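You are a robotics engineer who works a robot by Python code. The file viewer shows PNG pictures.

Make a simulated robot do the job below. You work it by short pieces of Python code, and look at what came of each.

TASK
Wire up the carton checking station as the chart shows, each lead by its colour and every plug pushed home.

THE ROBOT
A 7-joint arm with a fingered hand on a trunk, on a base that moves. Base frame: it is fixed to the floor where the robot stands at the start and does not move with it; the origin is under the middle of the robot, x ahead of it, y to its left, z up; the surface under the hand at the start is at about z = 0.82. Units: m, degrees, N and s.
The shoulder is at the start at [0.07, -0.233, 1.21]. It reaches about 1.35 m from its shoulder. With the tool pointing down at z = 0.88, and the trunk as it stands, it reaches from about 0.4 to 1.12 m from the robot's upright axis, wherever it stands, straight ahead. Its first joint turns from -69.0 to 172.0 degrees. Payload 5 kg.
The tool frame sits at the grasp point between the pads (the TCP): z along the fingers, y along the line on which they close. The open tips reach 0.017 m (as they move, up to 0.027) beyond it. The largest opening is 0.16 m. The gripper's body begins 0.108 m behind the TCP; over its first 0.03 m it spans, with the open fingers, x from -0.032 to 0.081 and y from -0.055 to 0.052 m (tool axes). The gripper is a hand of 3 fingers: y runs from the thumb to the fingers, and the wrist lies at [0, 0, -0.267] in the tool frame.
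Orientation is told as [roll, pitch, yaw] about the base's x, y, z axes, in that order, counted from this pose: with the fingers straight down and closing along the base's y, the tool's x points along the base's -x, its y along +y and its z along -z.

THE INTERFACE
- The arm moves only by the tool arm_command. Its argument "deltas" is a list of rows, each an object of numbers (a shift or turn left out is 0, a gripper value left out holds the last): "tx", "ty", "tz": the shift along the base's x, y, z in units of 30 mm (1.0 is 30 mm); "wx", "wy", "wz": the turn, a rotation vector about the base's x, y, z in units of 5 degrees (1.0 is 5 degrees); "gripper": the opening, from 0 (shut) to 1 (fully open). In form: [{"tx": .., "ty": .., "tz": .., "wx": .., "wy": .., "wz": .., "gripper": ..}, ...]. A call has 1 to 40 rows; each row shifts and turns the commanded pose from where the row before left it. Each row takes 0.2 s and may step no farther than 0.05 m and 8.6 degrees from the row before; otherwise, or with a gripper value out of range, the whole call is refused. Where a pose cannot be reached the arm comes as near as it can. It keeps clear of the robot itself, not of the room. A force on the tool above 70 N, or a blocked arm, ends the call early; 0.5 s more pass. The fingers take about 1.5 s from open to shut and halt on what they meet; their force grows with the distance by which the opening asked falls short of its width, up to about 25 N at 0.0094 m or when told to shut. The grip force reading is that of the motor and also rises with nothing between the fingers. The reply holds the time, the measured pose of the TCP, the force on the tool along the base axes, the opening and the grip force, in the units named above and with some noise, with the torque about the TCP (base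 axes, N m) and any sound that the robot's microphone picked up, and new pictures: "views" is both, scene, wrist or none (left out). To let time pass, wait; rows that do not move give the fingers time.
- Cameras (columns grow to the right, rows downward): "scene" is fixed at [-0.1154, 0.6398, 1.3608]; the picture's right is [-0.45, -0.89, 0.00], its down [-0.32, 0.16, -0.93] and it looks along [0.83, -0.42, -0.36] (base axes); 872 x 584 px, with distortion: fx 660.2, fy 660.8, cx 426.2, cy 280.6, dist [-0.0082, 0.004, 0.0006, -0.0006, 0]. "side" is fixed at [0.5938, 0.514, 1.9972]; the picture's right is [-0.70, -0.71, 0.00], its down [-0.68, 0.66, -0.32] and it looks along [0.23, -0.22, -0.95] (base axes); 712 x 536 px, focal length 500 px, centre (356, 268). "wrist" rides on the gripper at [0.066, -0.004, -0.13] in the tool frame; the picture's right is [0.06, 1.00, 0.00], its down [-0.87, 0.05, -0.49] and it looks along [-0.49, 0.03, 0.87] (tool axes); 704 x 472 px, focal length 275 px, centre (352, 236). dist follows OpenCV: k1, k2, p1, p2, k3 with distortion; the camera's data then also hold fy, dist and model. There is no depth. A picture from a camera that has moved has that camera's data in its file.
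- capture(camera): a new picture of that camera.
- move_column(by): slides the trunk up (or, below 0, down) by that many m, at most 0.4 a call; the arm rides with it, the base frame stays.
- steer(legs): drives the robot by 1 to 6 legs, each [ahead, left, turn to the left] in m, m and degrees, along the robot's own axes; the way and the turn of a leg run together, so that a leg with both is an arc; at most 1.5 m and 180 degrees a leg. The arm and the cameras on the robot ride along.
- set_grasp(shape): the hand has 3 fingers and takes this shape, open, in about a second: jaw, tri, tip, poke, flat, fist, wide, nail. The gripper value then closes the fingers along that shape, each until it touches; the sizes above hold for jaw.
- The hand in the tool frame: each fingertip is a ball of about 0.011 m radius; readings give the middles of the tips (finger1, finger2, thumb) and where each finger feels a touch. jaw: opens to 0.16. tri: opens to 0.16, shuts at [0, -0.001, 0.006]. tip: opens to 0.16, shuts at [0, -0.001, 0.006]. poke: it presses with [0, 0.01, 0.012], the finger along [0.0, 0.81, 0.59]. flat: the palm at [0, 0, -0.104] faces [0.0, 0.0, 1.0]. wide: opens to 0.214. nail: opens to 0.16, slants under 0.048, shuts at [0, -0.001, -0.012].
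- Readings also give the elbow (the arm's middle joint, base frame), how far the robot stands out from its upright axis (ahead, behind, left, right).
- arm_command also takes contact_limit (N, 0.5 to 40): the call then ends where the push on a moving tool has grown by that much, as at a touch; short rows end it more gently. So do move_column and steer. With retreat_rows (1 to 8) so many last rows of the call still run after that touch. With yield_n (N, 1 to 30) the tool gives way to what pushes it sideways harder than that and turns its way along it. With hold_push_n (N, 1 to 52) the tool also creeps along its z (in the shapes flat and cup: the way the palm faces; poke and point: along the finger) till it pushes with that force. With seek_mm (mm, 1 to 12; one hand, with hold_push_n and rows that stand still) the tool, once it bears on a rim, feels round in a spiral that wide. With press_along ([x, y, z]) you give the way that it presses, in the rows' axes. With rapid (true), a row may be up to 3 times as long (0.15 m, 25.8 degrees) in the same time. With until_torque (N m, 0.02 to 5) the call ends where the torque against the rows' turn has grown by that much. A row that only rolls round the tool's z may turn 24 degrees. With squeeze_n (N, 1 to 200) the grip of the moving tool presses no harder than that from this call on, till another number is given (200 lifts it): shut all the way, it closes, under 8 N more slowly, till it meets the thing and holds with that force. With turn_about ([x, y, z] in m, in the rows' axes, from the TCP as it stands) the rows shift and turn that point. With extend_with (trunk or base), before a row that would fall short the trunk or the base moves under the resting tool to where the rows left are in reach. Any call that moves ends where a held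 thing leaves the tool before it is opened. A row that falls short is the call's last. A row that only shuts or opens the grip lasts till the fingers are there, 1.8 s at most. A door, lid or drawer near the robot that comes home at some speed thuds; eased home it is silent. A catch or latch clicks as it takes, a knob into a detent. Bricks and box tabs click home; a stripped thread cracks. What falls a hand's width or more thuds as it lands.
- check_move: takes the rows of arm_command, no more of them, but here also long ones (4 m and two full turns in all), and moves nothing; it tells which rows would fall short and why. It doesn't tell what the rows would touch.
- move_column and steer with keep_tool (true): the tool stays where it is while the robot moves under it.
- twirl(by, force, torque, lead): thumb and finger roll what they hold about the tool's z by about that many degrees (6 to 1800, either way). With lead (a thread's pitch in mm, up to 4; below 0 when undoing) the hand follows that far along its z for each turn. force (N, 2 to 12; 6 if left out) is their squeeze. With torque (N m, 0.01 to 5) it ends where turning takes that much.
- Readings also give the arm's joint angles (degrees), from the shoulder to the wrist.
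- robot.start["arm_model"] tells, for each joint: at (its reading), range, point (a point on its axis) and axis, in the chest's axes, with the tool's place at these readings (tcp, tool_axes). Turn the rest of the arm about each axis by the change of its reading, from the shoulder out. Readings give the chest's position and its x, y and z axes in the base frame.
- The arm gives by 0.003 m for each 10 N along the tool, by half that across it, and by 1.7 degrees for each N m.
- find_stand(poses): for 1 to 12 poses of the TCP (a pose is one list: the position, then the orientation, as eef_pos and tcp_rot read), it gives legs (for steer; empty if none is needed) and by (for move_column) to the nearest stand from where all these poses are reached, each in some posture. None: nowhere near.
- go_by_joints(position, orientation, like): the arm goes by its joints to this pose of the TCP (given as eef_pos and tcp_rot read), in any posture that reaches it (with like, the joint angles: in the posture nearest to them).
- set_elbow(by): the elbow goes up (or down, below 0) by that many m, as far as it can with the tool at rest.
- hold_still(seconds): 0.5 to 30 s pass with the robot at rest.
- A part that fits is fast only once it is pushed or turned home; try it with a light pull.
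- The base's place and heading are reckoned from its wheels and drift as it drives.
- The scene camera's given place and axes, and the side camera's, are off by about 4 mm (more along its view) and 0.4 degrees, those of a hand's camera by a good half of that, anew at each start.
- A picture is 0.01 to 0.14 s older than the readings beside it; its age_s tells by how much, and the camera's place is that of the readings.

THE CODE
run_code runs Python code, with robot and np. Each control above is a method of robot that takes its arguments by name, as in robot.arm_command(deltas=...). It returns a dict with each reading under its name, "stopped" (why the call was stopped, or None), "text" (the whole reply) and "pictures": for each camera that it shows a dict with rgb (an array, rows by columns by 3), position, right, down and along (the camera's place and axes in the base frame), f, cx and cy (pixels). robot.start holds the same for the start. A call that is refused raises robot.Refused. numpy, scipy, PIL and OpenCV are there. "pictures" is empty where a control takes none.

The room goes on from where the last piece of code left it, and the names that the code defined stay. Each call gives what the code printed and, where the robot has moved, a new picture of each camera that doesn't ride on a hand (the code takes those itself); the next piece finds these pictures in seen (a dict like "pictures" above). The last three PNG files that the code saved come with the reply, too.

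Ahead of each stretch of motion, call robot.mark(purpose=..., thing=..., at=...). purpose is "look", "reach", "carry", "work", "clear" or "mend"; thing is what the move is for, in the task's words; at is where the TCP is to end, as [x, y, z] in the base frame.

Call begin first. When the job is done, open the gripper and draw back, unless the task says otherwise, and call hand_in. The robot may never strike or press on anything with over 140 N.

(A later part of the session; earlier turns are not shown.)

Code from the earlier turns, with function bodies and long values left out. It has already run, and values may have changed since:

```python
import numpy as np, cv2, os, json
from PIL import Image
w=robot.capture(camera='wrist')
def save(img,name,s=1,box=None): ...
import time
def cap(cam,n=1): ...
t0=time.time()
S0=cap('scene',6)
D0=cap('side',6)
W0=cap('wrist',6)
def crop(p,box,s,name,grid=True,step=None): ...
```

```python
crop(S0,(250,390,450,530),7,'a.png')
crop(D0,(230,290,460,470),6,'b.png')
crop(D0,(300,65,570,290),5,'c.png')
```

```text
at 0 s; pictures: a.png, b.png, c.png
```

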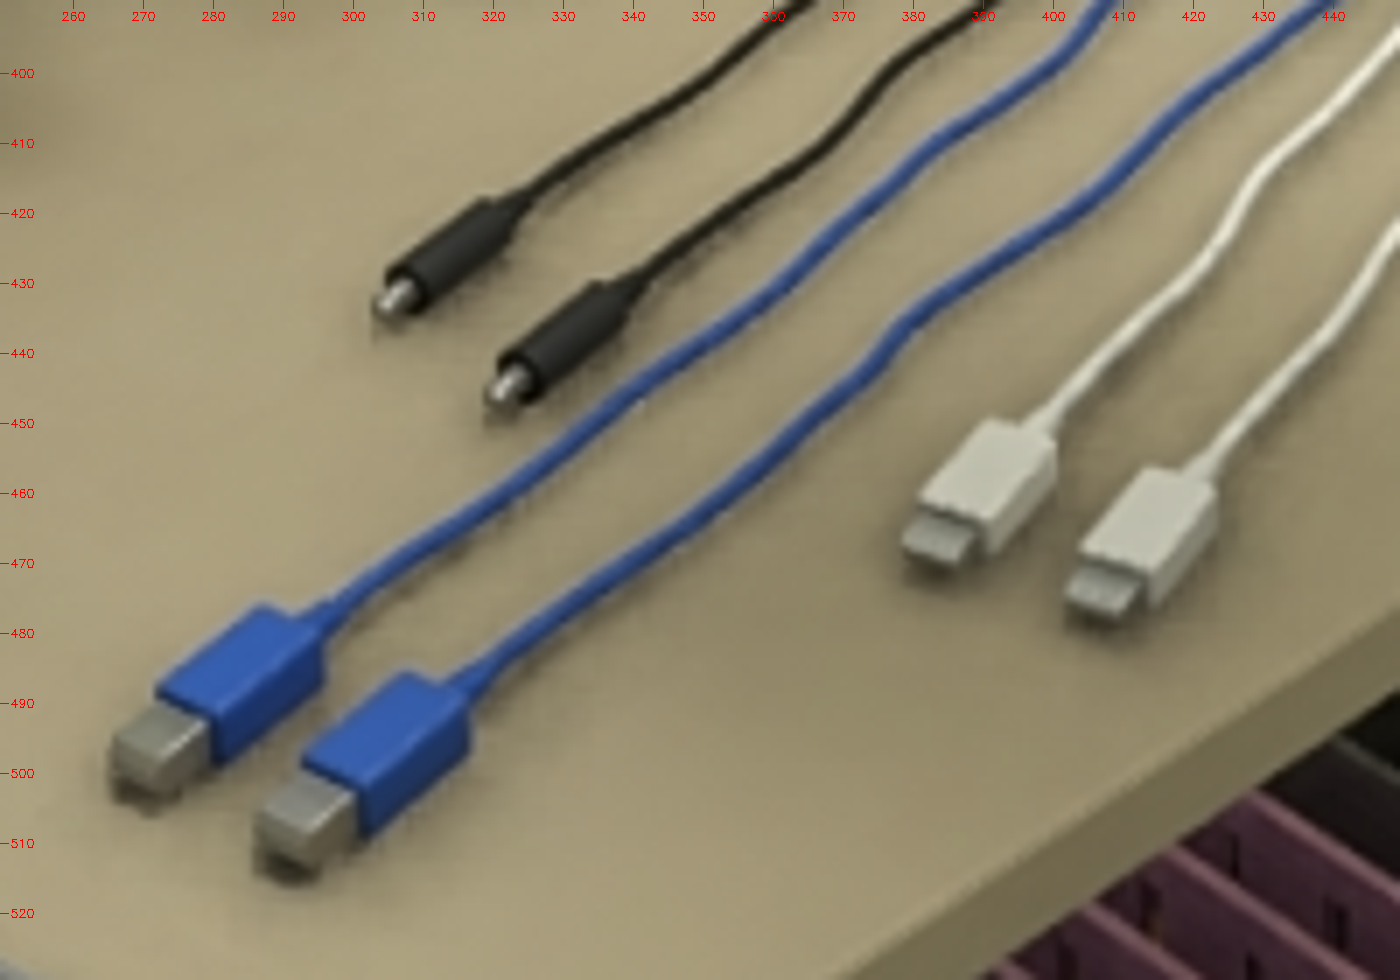

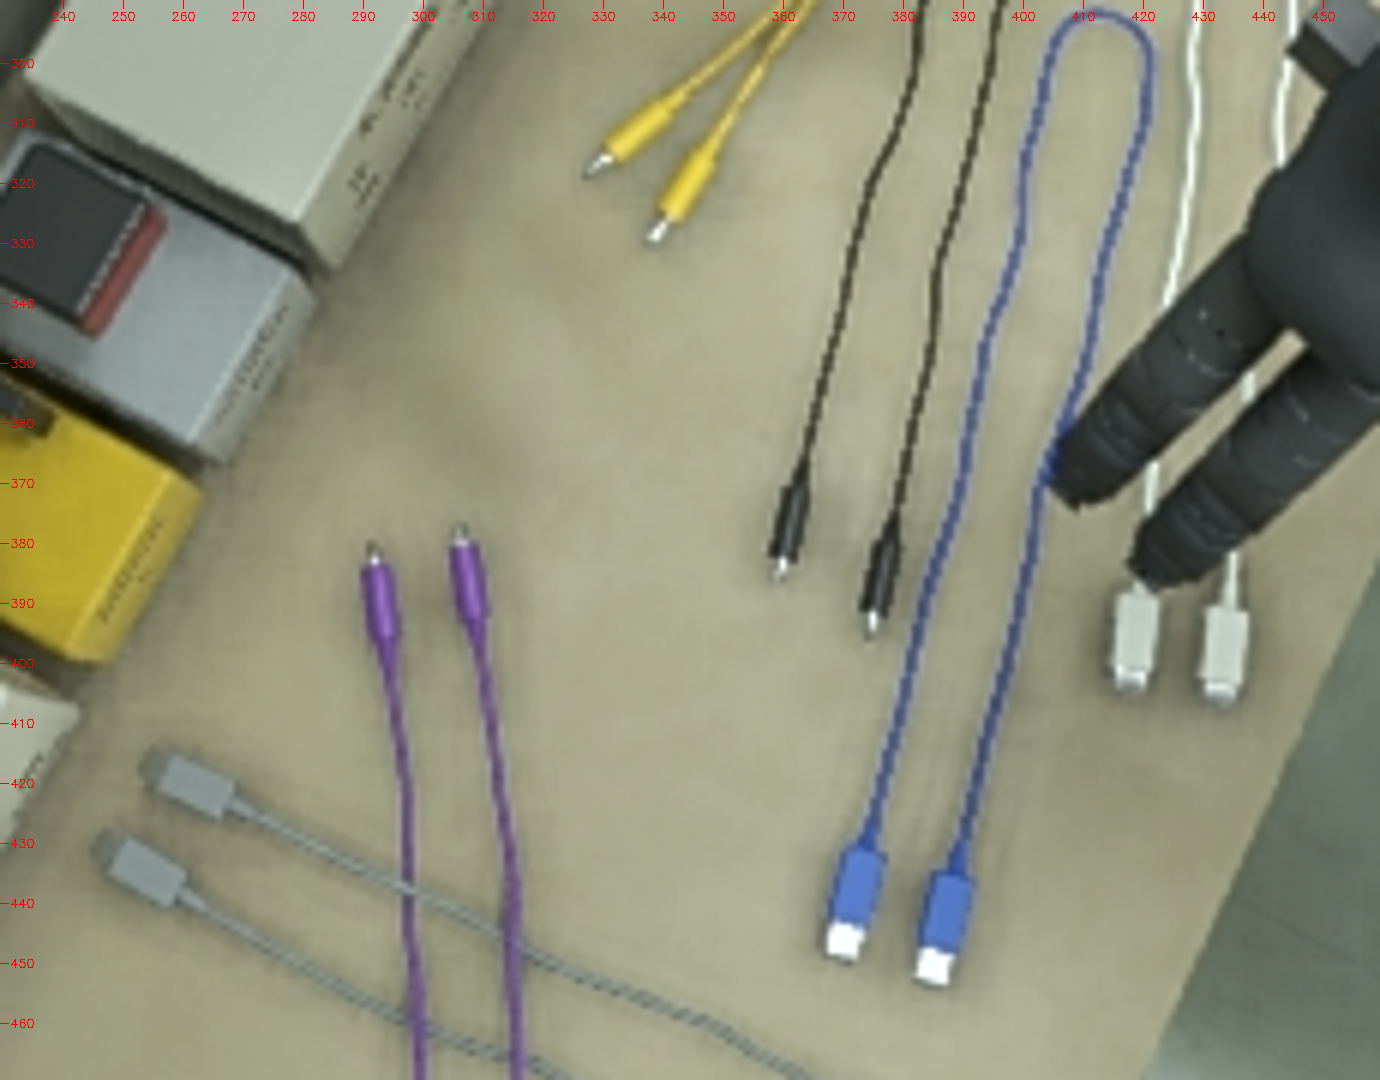

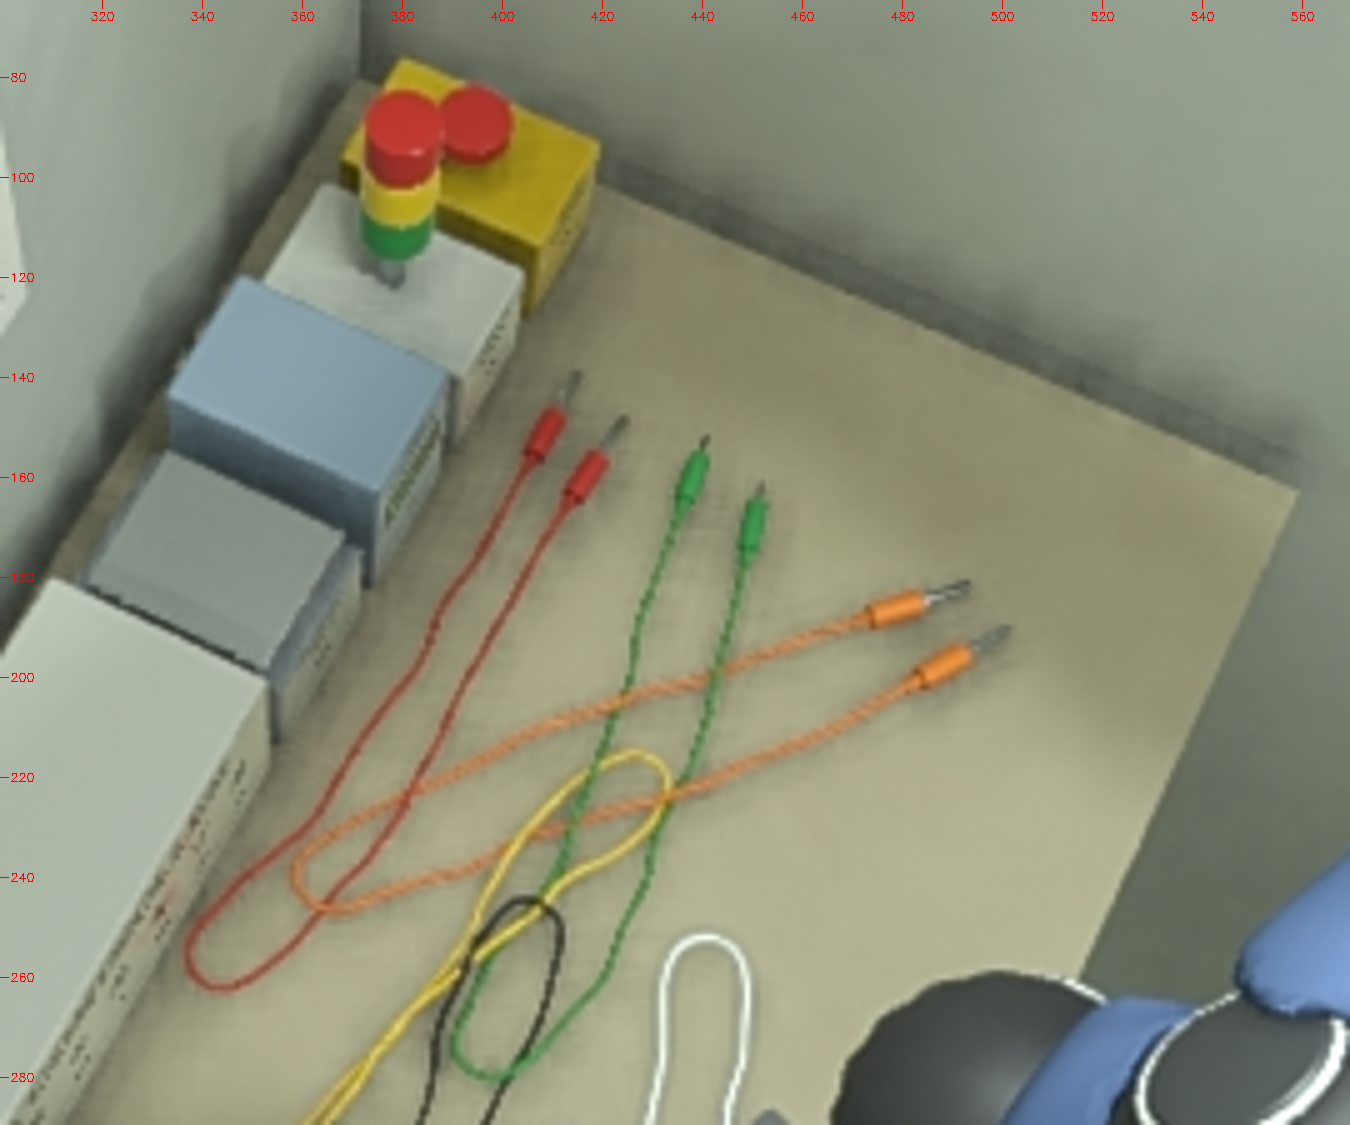

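```python
from scipy.spatial.transform import Rotation as Rot
from scipy.optimize import least_squares
class Cam:
    def __init__(s,p,half=False):
        s.p=np.array(p['position'],float); R=np.array([p['right'],p['down'],p['along']],float).T
        U,_,Vt=np.linalg.svd(R); s.R=U@Vt
        s.f=p['f']; s.fy=p.get('fy',p['f']); s.cx=p['cx']; s.cy=p['cy']; s.d=p.get('dist',None); s.rgb=p.get('rgb')
    def copy(s):
        import copy; return copy.copy(s)
    def adj(s,v):
        c=s.copy(); c.p=s.p+s.R@np.array(v[:3]); c.R=s.R@Rot.from_rotvec(v[3:6]).as_matrix(); return c
    def dist(s,x,y):
        if s.d is None: return x,y
        k1,k2,p1,p2,k3=s.d; r2=x*x+y*y; k=1+k1*r2+k2*r2**2+k3*r2**3
        return x*k+2*p1*x*y+p2*(r2+2*x*x), y*k+p1*(r2+2*y*y)+2*p2*x*y
    def proj(s,P):
        q=(np.asarray(P,float)-s.p)@s.R; x,y=s.dist(q[...,0]/q[...,2],q[...,1]/q[...,2])
        return np.stack([s.f*x+s.cx,s.fy*y+s.cy],-1)
    def ray(s,uv):
        xd=(uv[0]-s.cx)/s.f; yd=(uv[1]-s.cy)/s.fy; x,y=xd,yd
        for i in range(6):
            a,b=s.dist(x,y); x+=xd-a; y+=yd-b
        d=s.R@np.array([x,y,1.]); return d/np.linalg.norm(d)
    def onz(s,uv,z):
        d=s.ray(uv); return s.p+d*(z-s.p[2])/d[2]
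    def onplane(s,uv,P0,n):
        d=s.ray(uv); return s.p+d*((np.array(P0)-s.p)@n)/(d@n)
def tri(obs):
    A=np.zeros((3,3));b=np.zeros(3)
    for c,uv in obs:
        d=c.ray(uv); M=np.eye(3)-np.outer(d,d); A+=M; b+=M@c.p
    P=np.linalg.solve(A,b)
    r=least_squares(lambda P:np.concatenate([c.proj(P)-uv for c,uv in obs]),P,x_scale=1e-3)
    return r.x, r.fun
def darkc(img,uv,r=6,ry=None):
    ry=ry or r
    g=img.astype(float).mean(2); x,y=int(uv[0]),int(uv[1])
    sub=g[y-ry:y+ry+1,x-r:x+r+1]; bg=np.median(np.concatenate([sub[0],sub[-1],sub[:,0],sub[:,-1]])); mn=sub.min()
    w=np.clip((bg-sub)/(bg-mn)-0.25,0,0.6)
    from scipy import ndimage as ni
    lab,n=ni.label(w>0); 
    yy,xx=np.mgrid[y-ry:y+ry+1,x-r:x+r+1]
    best=min(range(1,n+1),key=lambda k:np.min((xx[lab==k]+.5-uv[0])**2+(yy[lab==k]+.5-uv[1])**2))
    w=w*(lab==best)
    return np.array([(w*(xx+.5)).sum()/w.sum(),(w*(yy+.5)).sum()/w.sum()])
def cc(o,s,*pts): return [np.array([o[0]+p[0]/s,o[1]+p[1]/s]) for p in pts]
cS,cD,cW=Cam(S0),Cam(D0),Cam(W0)
obs={}
def add(n,c,uv): obs.setdefault(n,{})[c]=np.array(uv,float)
for n,uv in zip(['c1','c2','c3','c4','c5','c6','c7','c8','scan','weigh'],cc((190,240),6,(396,692),(520,644),(640,598),(754,554),(863,513),(967,472),(1067,434),(1163,398),(126,795),(1360,322))): add(n,'S',darkc(S0['rgb'],uv,6,5))
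for n,uv in zip(['psB','prP','prD','carton'],cc((0,300),5,(75,739),(321,643),(513,570),(791,464))): add(n,'S',darkc(S0['rgb'],uv,7,6))
for n,uv in zip(['count','lamp','stop'],cc((385,180),6,(389,606),(566,538),(721,479))): add(n,'S',darkc(S0['rgb'],uv,4,4))
for n,uv in zip(['c1','c2','c3','c4','c5','c6','c7','c8','scan','weigh','count'],cc((180,230),4,(969,206),(891,220),(816,235),(741,249),(667,264),(594,278),(524,292),(454,305),(1127,174),(304,335),(145,367))): add(n,'W',darkc(W0['rgb'],uv,5,3))
for n,o in obs.items():
    if len(o)>1:
        P,e=tri([({'S':cS,'W':cW,'D':cD}[c],uv) for c,uv in o.items()]); print(n,P.round(4),e.round(2))
    else: print(n,o)
```

```text
c1 [0.8723 0.4505 0.8572] [0.21 0.15 0.21 0.23]
c2 [0.8843 0.4124 0.8575] [0.34 0.23 0.34 0.36]
c3 [0.8966 0.3743 0.8579] [0.36 0.22 0.36 0.36]
c4 [0.9095 0.3359 0.8577] [0.49 0.27 0.48 0.46]
c5 [0.9207 0.2982 0.8588] [0.45 0.22 0.44 0.4 ]
c6 [0.9326 0.2602 0.8593] [0.52 0.23 0.5  0.44]
c7 [0.9443 0.2223 0.8599] [0.61 0.23 0.58 0.48]
c8 [0.957  0.1841 0.86  ] [0.67 0.21 0.63 0.49]
scan [0.8472 0.5267 0.8569] [0.1  0.08 0.1  0.12]
weigh [0.9822 0.1015 0.8617] [0.73 0.13 0.67 0.46]
psB {'S': array([ 15.06801436, 447.908909  ])}
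prP {'S': array([ 64.48227692, 428.94196844])}
prD {'S': array([102.59277604, 414.2891553 ])}
carton {'S': array([158.28274869, 392.93568887])}
count [1.0072 0.0123 0.865 ] [0.58 0.01 0.52 0.29]
lamp {'S': array([479.48127925, 269.62480499])}
stop {'S': array([505.1526954 , 259.82588638])}
at 0 s; pictures: none, as the robot has not moved
```

```python
def addm(c,o,s,**kw):
    for n,p in kw.items(): add(n,c,cc(o,s,p)[0])
addm('S',(190,240),6,tFL=(262,487),tFR=(1227,163),tBR=(992,77),tBL=(48,365),yelA=(798,775),yelB=(828,825))
addm('W',(180,230),4,tFL=(1072,292),tFR=(373,424),tBR=(454,569),tBL=(1092,465))
addm('D',(230,290),6,tFL=(299,226),tBL=(24,75),bluA=(856,887),bluB=(946,912),whiA=(1135,630),whiB=(1226,645),blaA=(790,522),blaB=(881,573),yelA=(640,130),yelB=(687,190),purA=(381,600),purB=(469,578),greA=(197,787),greB=(147,871))
addm('D',(300,65),5,tFR=(268,680),tBR=(50,577),tab=(1298,491),redA=(545,433),redB=(586,476),grnA=(692,476),grnB=(752,526),oraA=(896,608),oraB=(945,666))
add('tab','S',(688.5,317.5))
addm('S',(250,390),7,bluA=(241,655),bluB=(387,726),whiA=(988,468),whiB=(1149,516),blaA=(452,252),blaB=(567,338))
addm('W',(350,50),6,bluB=(768,260),bluA=(800,389),whiB=(209,190),whiA=(276,317),blaB=(427,647),blaA=(438,782),yelA=(170,1210),yelB=(181,1135),purA=(795,1068),purB=(717,1017))
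addm('S',(0,300),5,purA=(1038,597),purB=(1152,602),greA=(686,678),greB=(558,730))
addm('S',(385,180),6,redA=(632,634),redB=(677,667),grnA=(834,686),grnB=(908,726),oraA=(1107,805),oraB=(1170,854))
names=[n for n,o in obs.items() if len(o)>1]
C0={'S':cS,'D':cD,'W':cW}
P0=np.array([tri([(C0[c],uv) for c,uv in obs[n].items()])[0] for n in names])
socks=['c%d'%i for i in range(1,9)]
def res(x):
    C={k:C0[k].adj(x[6*i:6*i+6]) for i,k in enumerate('SDW')}
    P=dict(zip(names,x[18:].reshape(-1,3)))
    r=[]
    for n in names:
        sg=0.2 if n in socks+['scan','weigh','count'] else 0.6
        for c,uv in obs[n].items(): r+=list((C[c].proj(P[n])-uv)/sg)
    for i,k in enumerate('SDW'):
        f=1 if k!='W' else 0.55
        r+=list(x[6*i:6*i+3]/(np.array([0.003,0.003,0.005])*f))+list(x[6*i+3:6*i+6]/(np.radians(0.3)*f))
    z=np.array([P[n][2] for n in socks]); r+=list((z-z.mean())/0.0002)
    z=np.array([P[n][2] for n in ['tFL','tFR','tBL','tBR']]); r+=list((z-z.mean())/0.001)
    z=np.array([P[n][2] for n in ['blaA','blaB','purA','purB']]); r+=list((z-z.mean())/0.0005)
    for a,b in zip(socks[:-1],socks[1:]): r.append((np.linalg.norm(P[a]-P[b])-0.04)/0.0003)
    return np.array(r)
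sol=least_squares(res,np.r_[np.zeros(18),P0.ravel()],x_scale=1e-3)
print(sol.cost,len(sol.fun))
for i,k in enumerate('SDW'): print(k,(sol.x[6*i:6*i+3]*1000).round(1),np.degrees(sol.x[6*i+3:6*i+6]).round(2))
C1={k:C0[k].adj(sol.x[6*i:6*i+6]) for i,k in enumerate('SDW')}
PT=dict(zip(names,sol.x[18:].reshape(-1,3)))
for n in names: print(n,PT[n].round(4))
u=PT['c1']-PT['c8']; print(np.degrees(np.arctan2(u[1],u[0]))-90)
```

```text
13.945045742589466 205
S [ 3.  -1.   1.3] [-0.18  0.01  0.43]
D [ 1.   0.9 -3.6] [-0.27  0.08 -0.3 ]
W [0.8 0.4 2.3] [ 0.03 -0.12  0.12]
c1 [0.8714 0.4486 0.8573]
c2 [0.8834 0.4105 0.8573]
c3 [0.8959 0.3725 0.8574]
c4 [0.9082 0.3344 0.8573]
c5 [0.9205 0.2964 0.8574]
c6 [0.9326 0.2583 0.8574]
c7 [0.9449 0.2202 0.8574]
c8 [0.9573 0.1821 0.8574]
scan [0.8469 0.5246 0.8571]
weigh [0.9843 0.0985 0.8574]
count [1.0118 0.0074 0.8586]
tFL [0.8611 0.4785 0.9294]
tFR [0.9665 0.1543 0.9296]
tBR [1.0782 0.19   0.9298]
tBL [0.9737 0.5143 0.9295]
yelA [0.8193 0.3535 0.8331]
yelB [0.7897 0.3552 0.8327]
bluA [0.5567 0.4914 0.8371]
bluB [0.5276 0.4743 0.8366]
whiA [0.5479 0.3523 0.8352]
whiB [0.5206 0.332  0.8355]
blaA [0.6677 0.4173 0.832 ]
blaB [0.6291 0.4066 0.8319]
purA [0.755  0.5493 0.8321]
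purB [0.7381 0.52   0.8319]
greA [0.7522 0.6432 0.8365]
greB [0.7428 0.676  0.8362]
tab [ 0.7006 -0.355   0.8226]
redA [ 1.001  -0.0862  0.8344]
redB [ 0.9678 -0.0837  0.8339]
grnA [ 0.9291 -0.1239  0.8331]
grnB [ 0.8866 -0.1244  0.8338]
oraA [ 0.802  -0.142   0.8343]
oraB [ 0.7622 -0.135   0.8347]
17.87019554772479
at 0 s; pictures: none, as the robot has not moved
```

```python
TH=np.radians(17.87); Nn=np.array([np.cos(TH),np.sin(TH),0]); Tt=np.array([-np.sin(TH),np.cos(TH),0]); Zz=np.array([0,0,1.])
def bench(P): return np.array([P@Nn,P@Tt,P[2]])
def unb(a,b,z): return a*Nn+b*Tt+z*Zz
for n in names: print(n,bench(PT[n]).round(4))
A0=np.mean([PT[n]@Nn for n in socks])
for n in ['psB','prP','prD','carton','scan','weigh','count','lamp','stop']:
    print(n,bench(C1['S'].onplane(obs[n]['S'],A0*Nn,Nn)).round(4), bench(C1['S'].onz(obs[n]['S'],0.8574)).round(4))
def ortho(c,O,ex,ey,w,h,res,name=None,grid=0.01):
    # picture right=ex, down=ey, centred at O
    nx,ny=int(w/res),int(h/res)
    X,Y=np.meshgrid((np.arange(nx)+.5-nx/2)*res,(np.arange(ny)+.5-ny/2)*res)
    P=np.array(O)+X[...,None]*ex+Y[...,None]*ey
    uv=(c.proj(P)-0.5).astype(np.float32)
    a=cv2.remap(c.rgb,uv[...,0],uv[...,1],cv2.INTER_CUBIC)
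    if grid:
        for k in range(-int(w/2/grid),int(w/2/grid)+1):
            x=int(nx/2+k*grid/res); cv2.line(a,(x,0),(x,6),(255,0,0),1); cv2.putText(a,'%g'%round(k*grid*1000),(x-8,17),0,0.35,(255,0,0),1)
        for k in range(-int(h/2/grid),int(h/2/grid)+1):
            y=int(ny/2+k*grid/res); cv2.line(a,(0,y),(6,y),(255,0,0),1); cv2.putText(a,'%g'%round(k*grid*1000),(8,y+4),0,0.35,(255,0,0),1)
    if name: Image.fromarray(a).save(name)
    return a
_=ortho(C1['D'],unb(0.8,0.05,0.83),-Tt,-Nn,1.3,0.7,0.0008,'a.png',0.05)
_=ortho(C1['W'],unb(0.8,0.05,0.83),-Tt,-Nn,1.3,0.7,0.0008,'b.png',0.05)
_=ortho(C1['S'],unb(A0,0.05,0.8574),-Tt,-Zz,1.1,0.25,0.0006,'c.png',0.05)
```

```text
c1 [0.967  0.1596 0.8573]
c2 [0.9668 0.1196 0.8573]
c3 [0.9669 0.0796 0.8574]
c4 [0.967  0.0396 0.8573]
c5 [ 9.670e-01 -4.000e-04  8.574e-01]
c6 [ 0.9669 -0.0404  0.8574]
c7 [ 0.9668 -0.0804  0.8574]
c8 [ 0.967  -0.1204  0.8574]
scan [0.9671 0.2394 0.8571]
weigh [ 0.967  -0.2083  0.8574]
count [ 0.9653 -0.3034  0.8586]
tFL [0.9664 0.1911 0.9294]
tFR [ 0.9672 -0.1497  0.9296]
tBR [ 1.0845 -0.15    0.9298]
tBL [1.0846 0.1907 0.9295]
yelA [0.8882 0.085  0.8331]
yelB [0.8606 0.0957 0.8327]
bluA [0.6806 0.2968 0.8371]
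bluB [0.6477 0.2895 0.8366]
whiA [0.6296 0.1672 0.8352]
whiB [0.5974 0.1562 0.8355]
blaA [0.7635 0.1923 0.832 ]
blaB [0.7235 0.1939 0.8319]
purA [0.8871 0.2911 0.8321]
purB [0.8621 0.2685 0.8319]
greA [0.9133 0.3813 0.8365]
greB [0.9144 0.4155 0.8362]
tab [ 0.5578 -0.5529  0.8226]
redA [ 0.9262 -0.3892  0.8344]
redB [ 0.8955 -0.3766  0.8339]
grnA [ 0.8463 -0.403   0.8331]
grnB [ 0.8056 -0.3905  0.8338]
oraA [ 0.7197 -0.3812  0.8343]
oraB [ 0.684  -0.3624  0.8347]
psB [0.9669 0.5139 0.8568] [0.9659 0.514  0.8574]
prP [0.9669 0.4541 0.8569] [0.966  0.4543 0.8574]
prD [0.9669 0.4041 0.857 ] [0.9662 0.4043 0.8574]
carton [0.9669 0.3241 0.857 ] [0.9663 0.3244 0.8574]
scan [0.9669 0.2394 0.8571] [0.9665 0.2396 0.8574]
weigh [ 0.9669 -0.208   0.8575] [ 0.9671 -0.2082  0.8574]
count [ 0.9669 -0.3053  0.8576] [ 0.9673 -0.3057  0.8574]
lamp [ 0.9669 -0.4001  0.858 ] [ 0.9679 -0.4013  0.8574]
stop [ 0.9669 -0.4898  0.8579] [ 0.9679 -0.491   0.8574]
at 0 s; pictures: a.png, b.png, c.png
```

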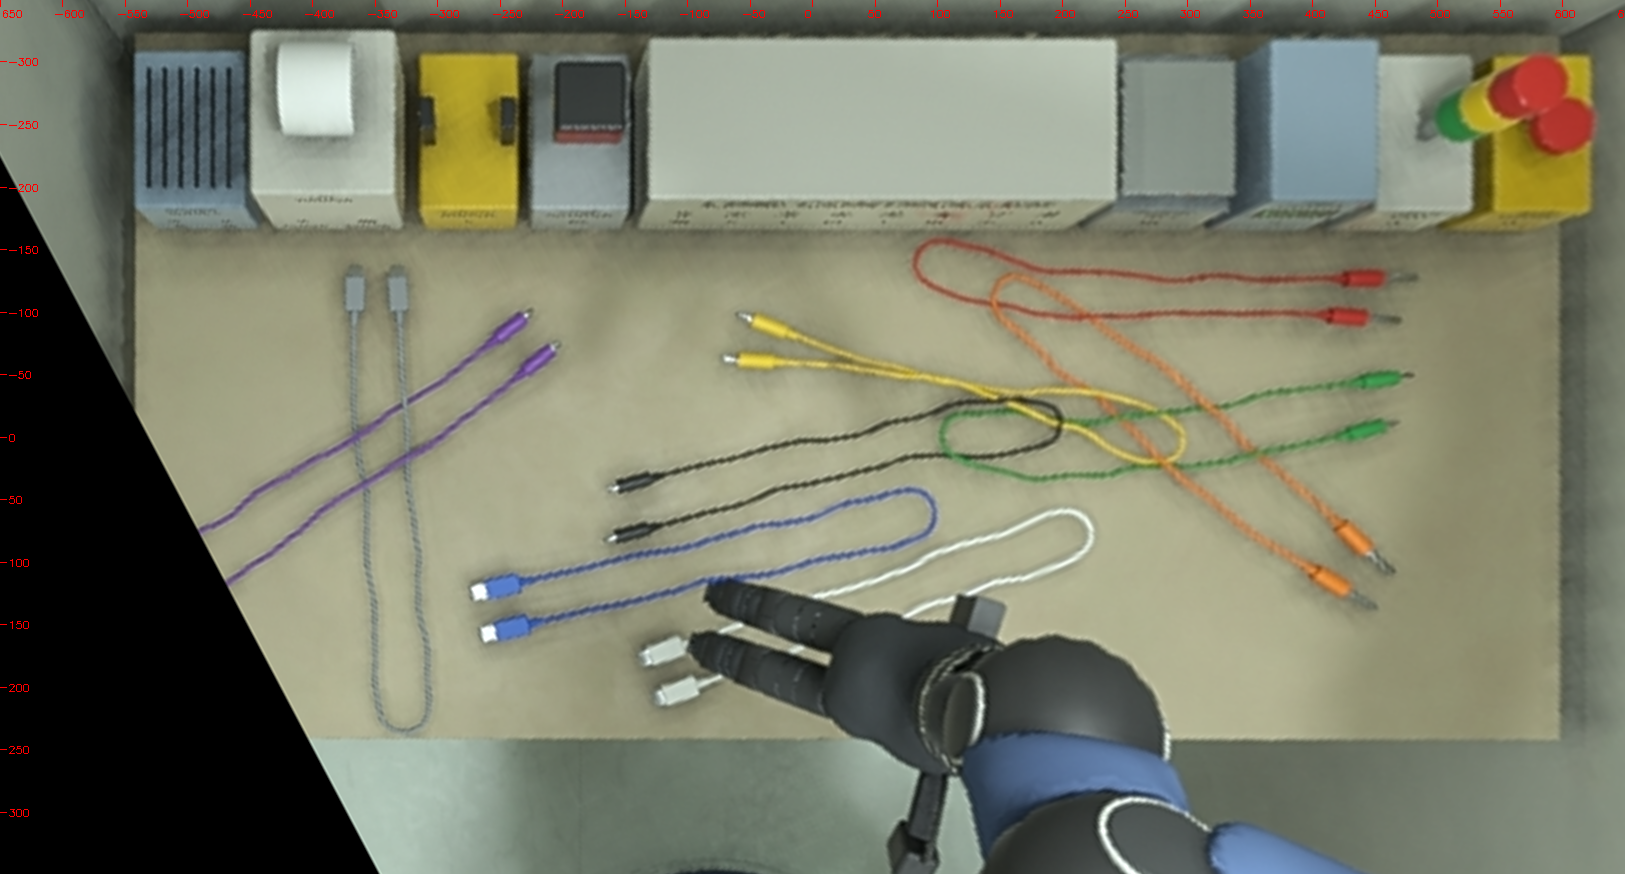

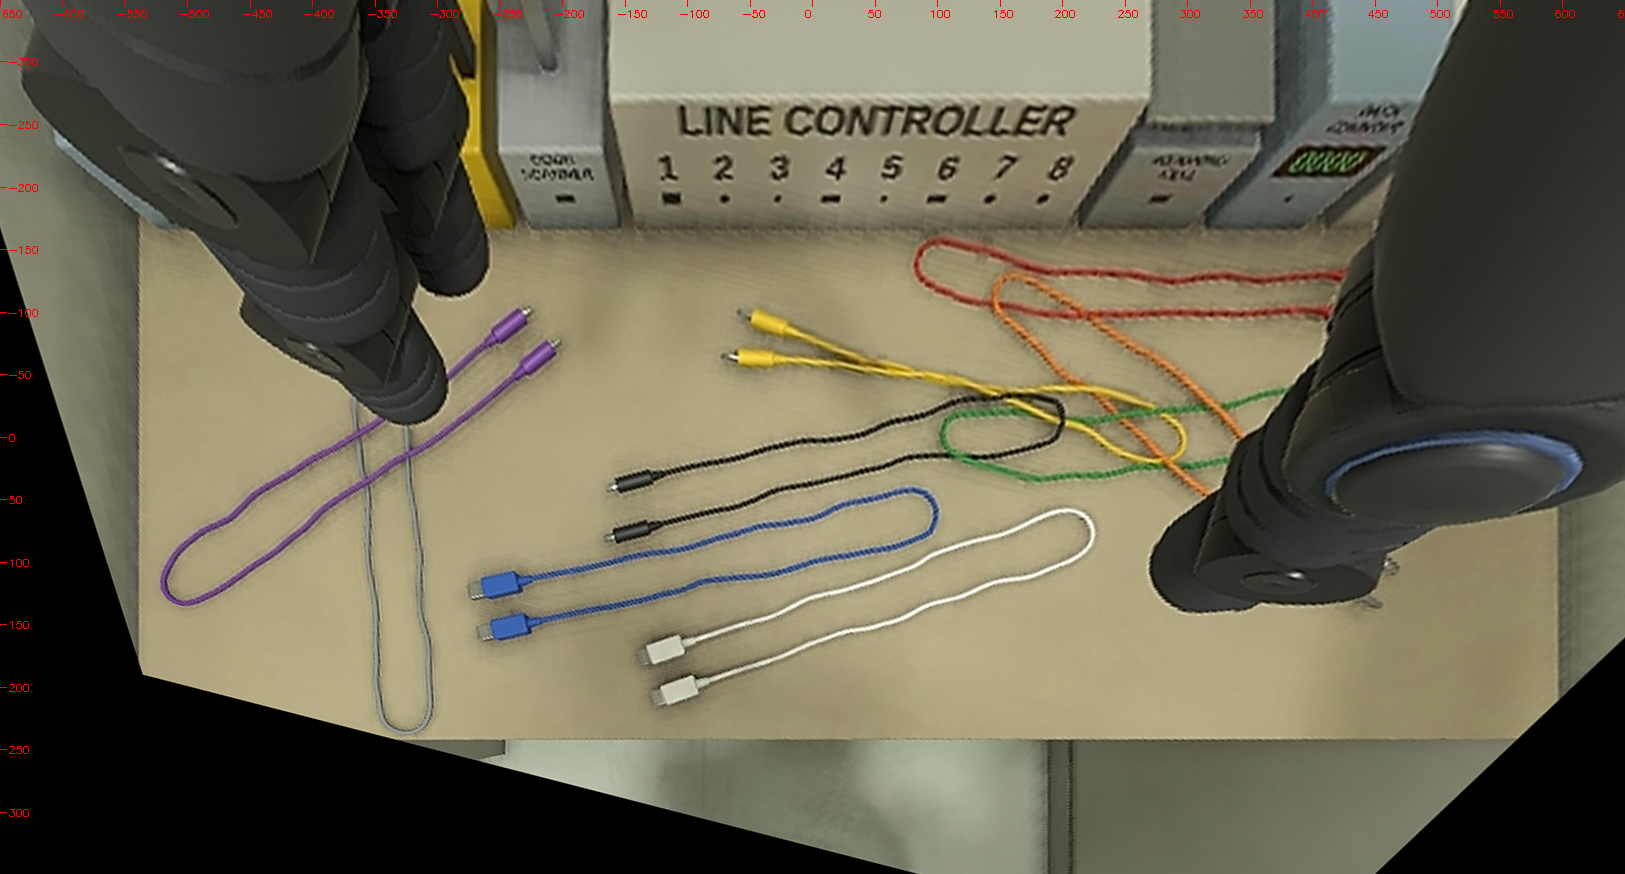

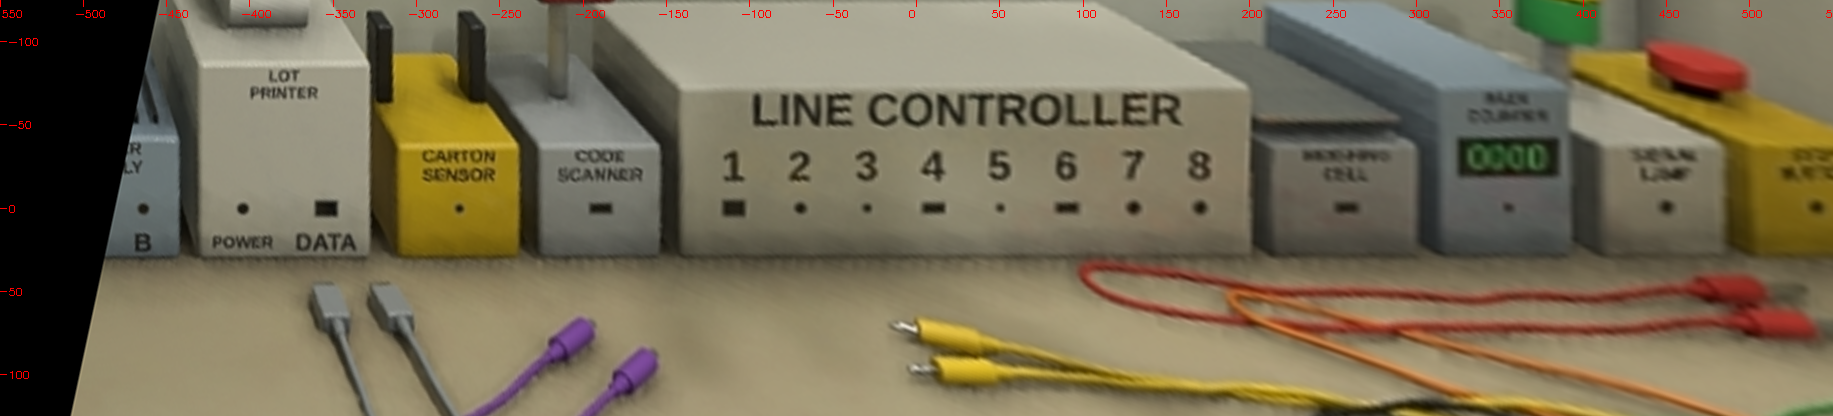

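```python
cS1,cD1,cW1=C1['S'],C1['D'],C1['W']
for s,d in [((87.5,9.5),(90.5,249)),((130.5,250.5),(181.5,312.5))]:
    P,e=tri([(cS1,np.array(s)),(cD1,np.array(d))]); print(bench(P).round(4),e.round(1))
aw=P@Nn
for uv in [(130,470),(0,491),(373,70),(375.5,0)]: print(uv,bench(cD1.onplane(uv,aw*Nn,Nn)).round(4))
print(bench(cS1.onplane((476,200),aw*Nn,Nn)))
plugs=[n for n in names if n[:3] in('yel','blu','whi','bla','pur','gre','red','grn','ora')]
rows=[]
for c,lst in [(cW1,['blaA','blaB','yelA','yelB','purA','purB']),(cW1,['bluA','bluB','whiA','whiB']),(cD1,['greA','greB','redA','redB','grnA','grnB']),(cD1,['oraA','oraB'])]:
    ims=[ortho(c,PT[n],-Tt,-Nn,0.07,0.07,0.00025) for n in lst]
    while len(ims)<6: ims.append(ims[0]*0)
    rows.append(np.hstack(ims))
Image.fromarray(np.vstack(rows)).save('a.png')
crop(D0,(0,380,330,536),4,'b.png')
crop(W0,(560,0,704,330),4,'c.png')
```

```text
[1.135  0.2679 1.3845] [ 0.4 -0.  -0.3  0.2]
[1.1329 0.2682 1.0261] [ 0.2 -0.  -0.2  0.2]
(130, 470) [1.1329 0.6157 0.7819]
(0, 491) [1.1329 0.6152 1.2192]
(373, 70) [ 1.1329 -0.5806  0.8312]
(375.5, 0) [ 1.1329 -0.5745  1.0775]
[ 1.1329349  -0.57657862  0.95275484]
at 0 s; pictures: a.png, b.png, c.png
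```

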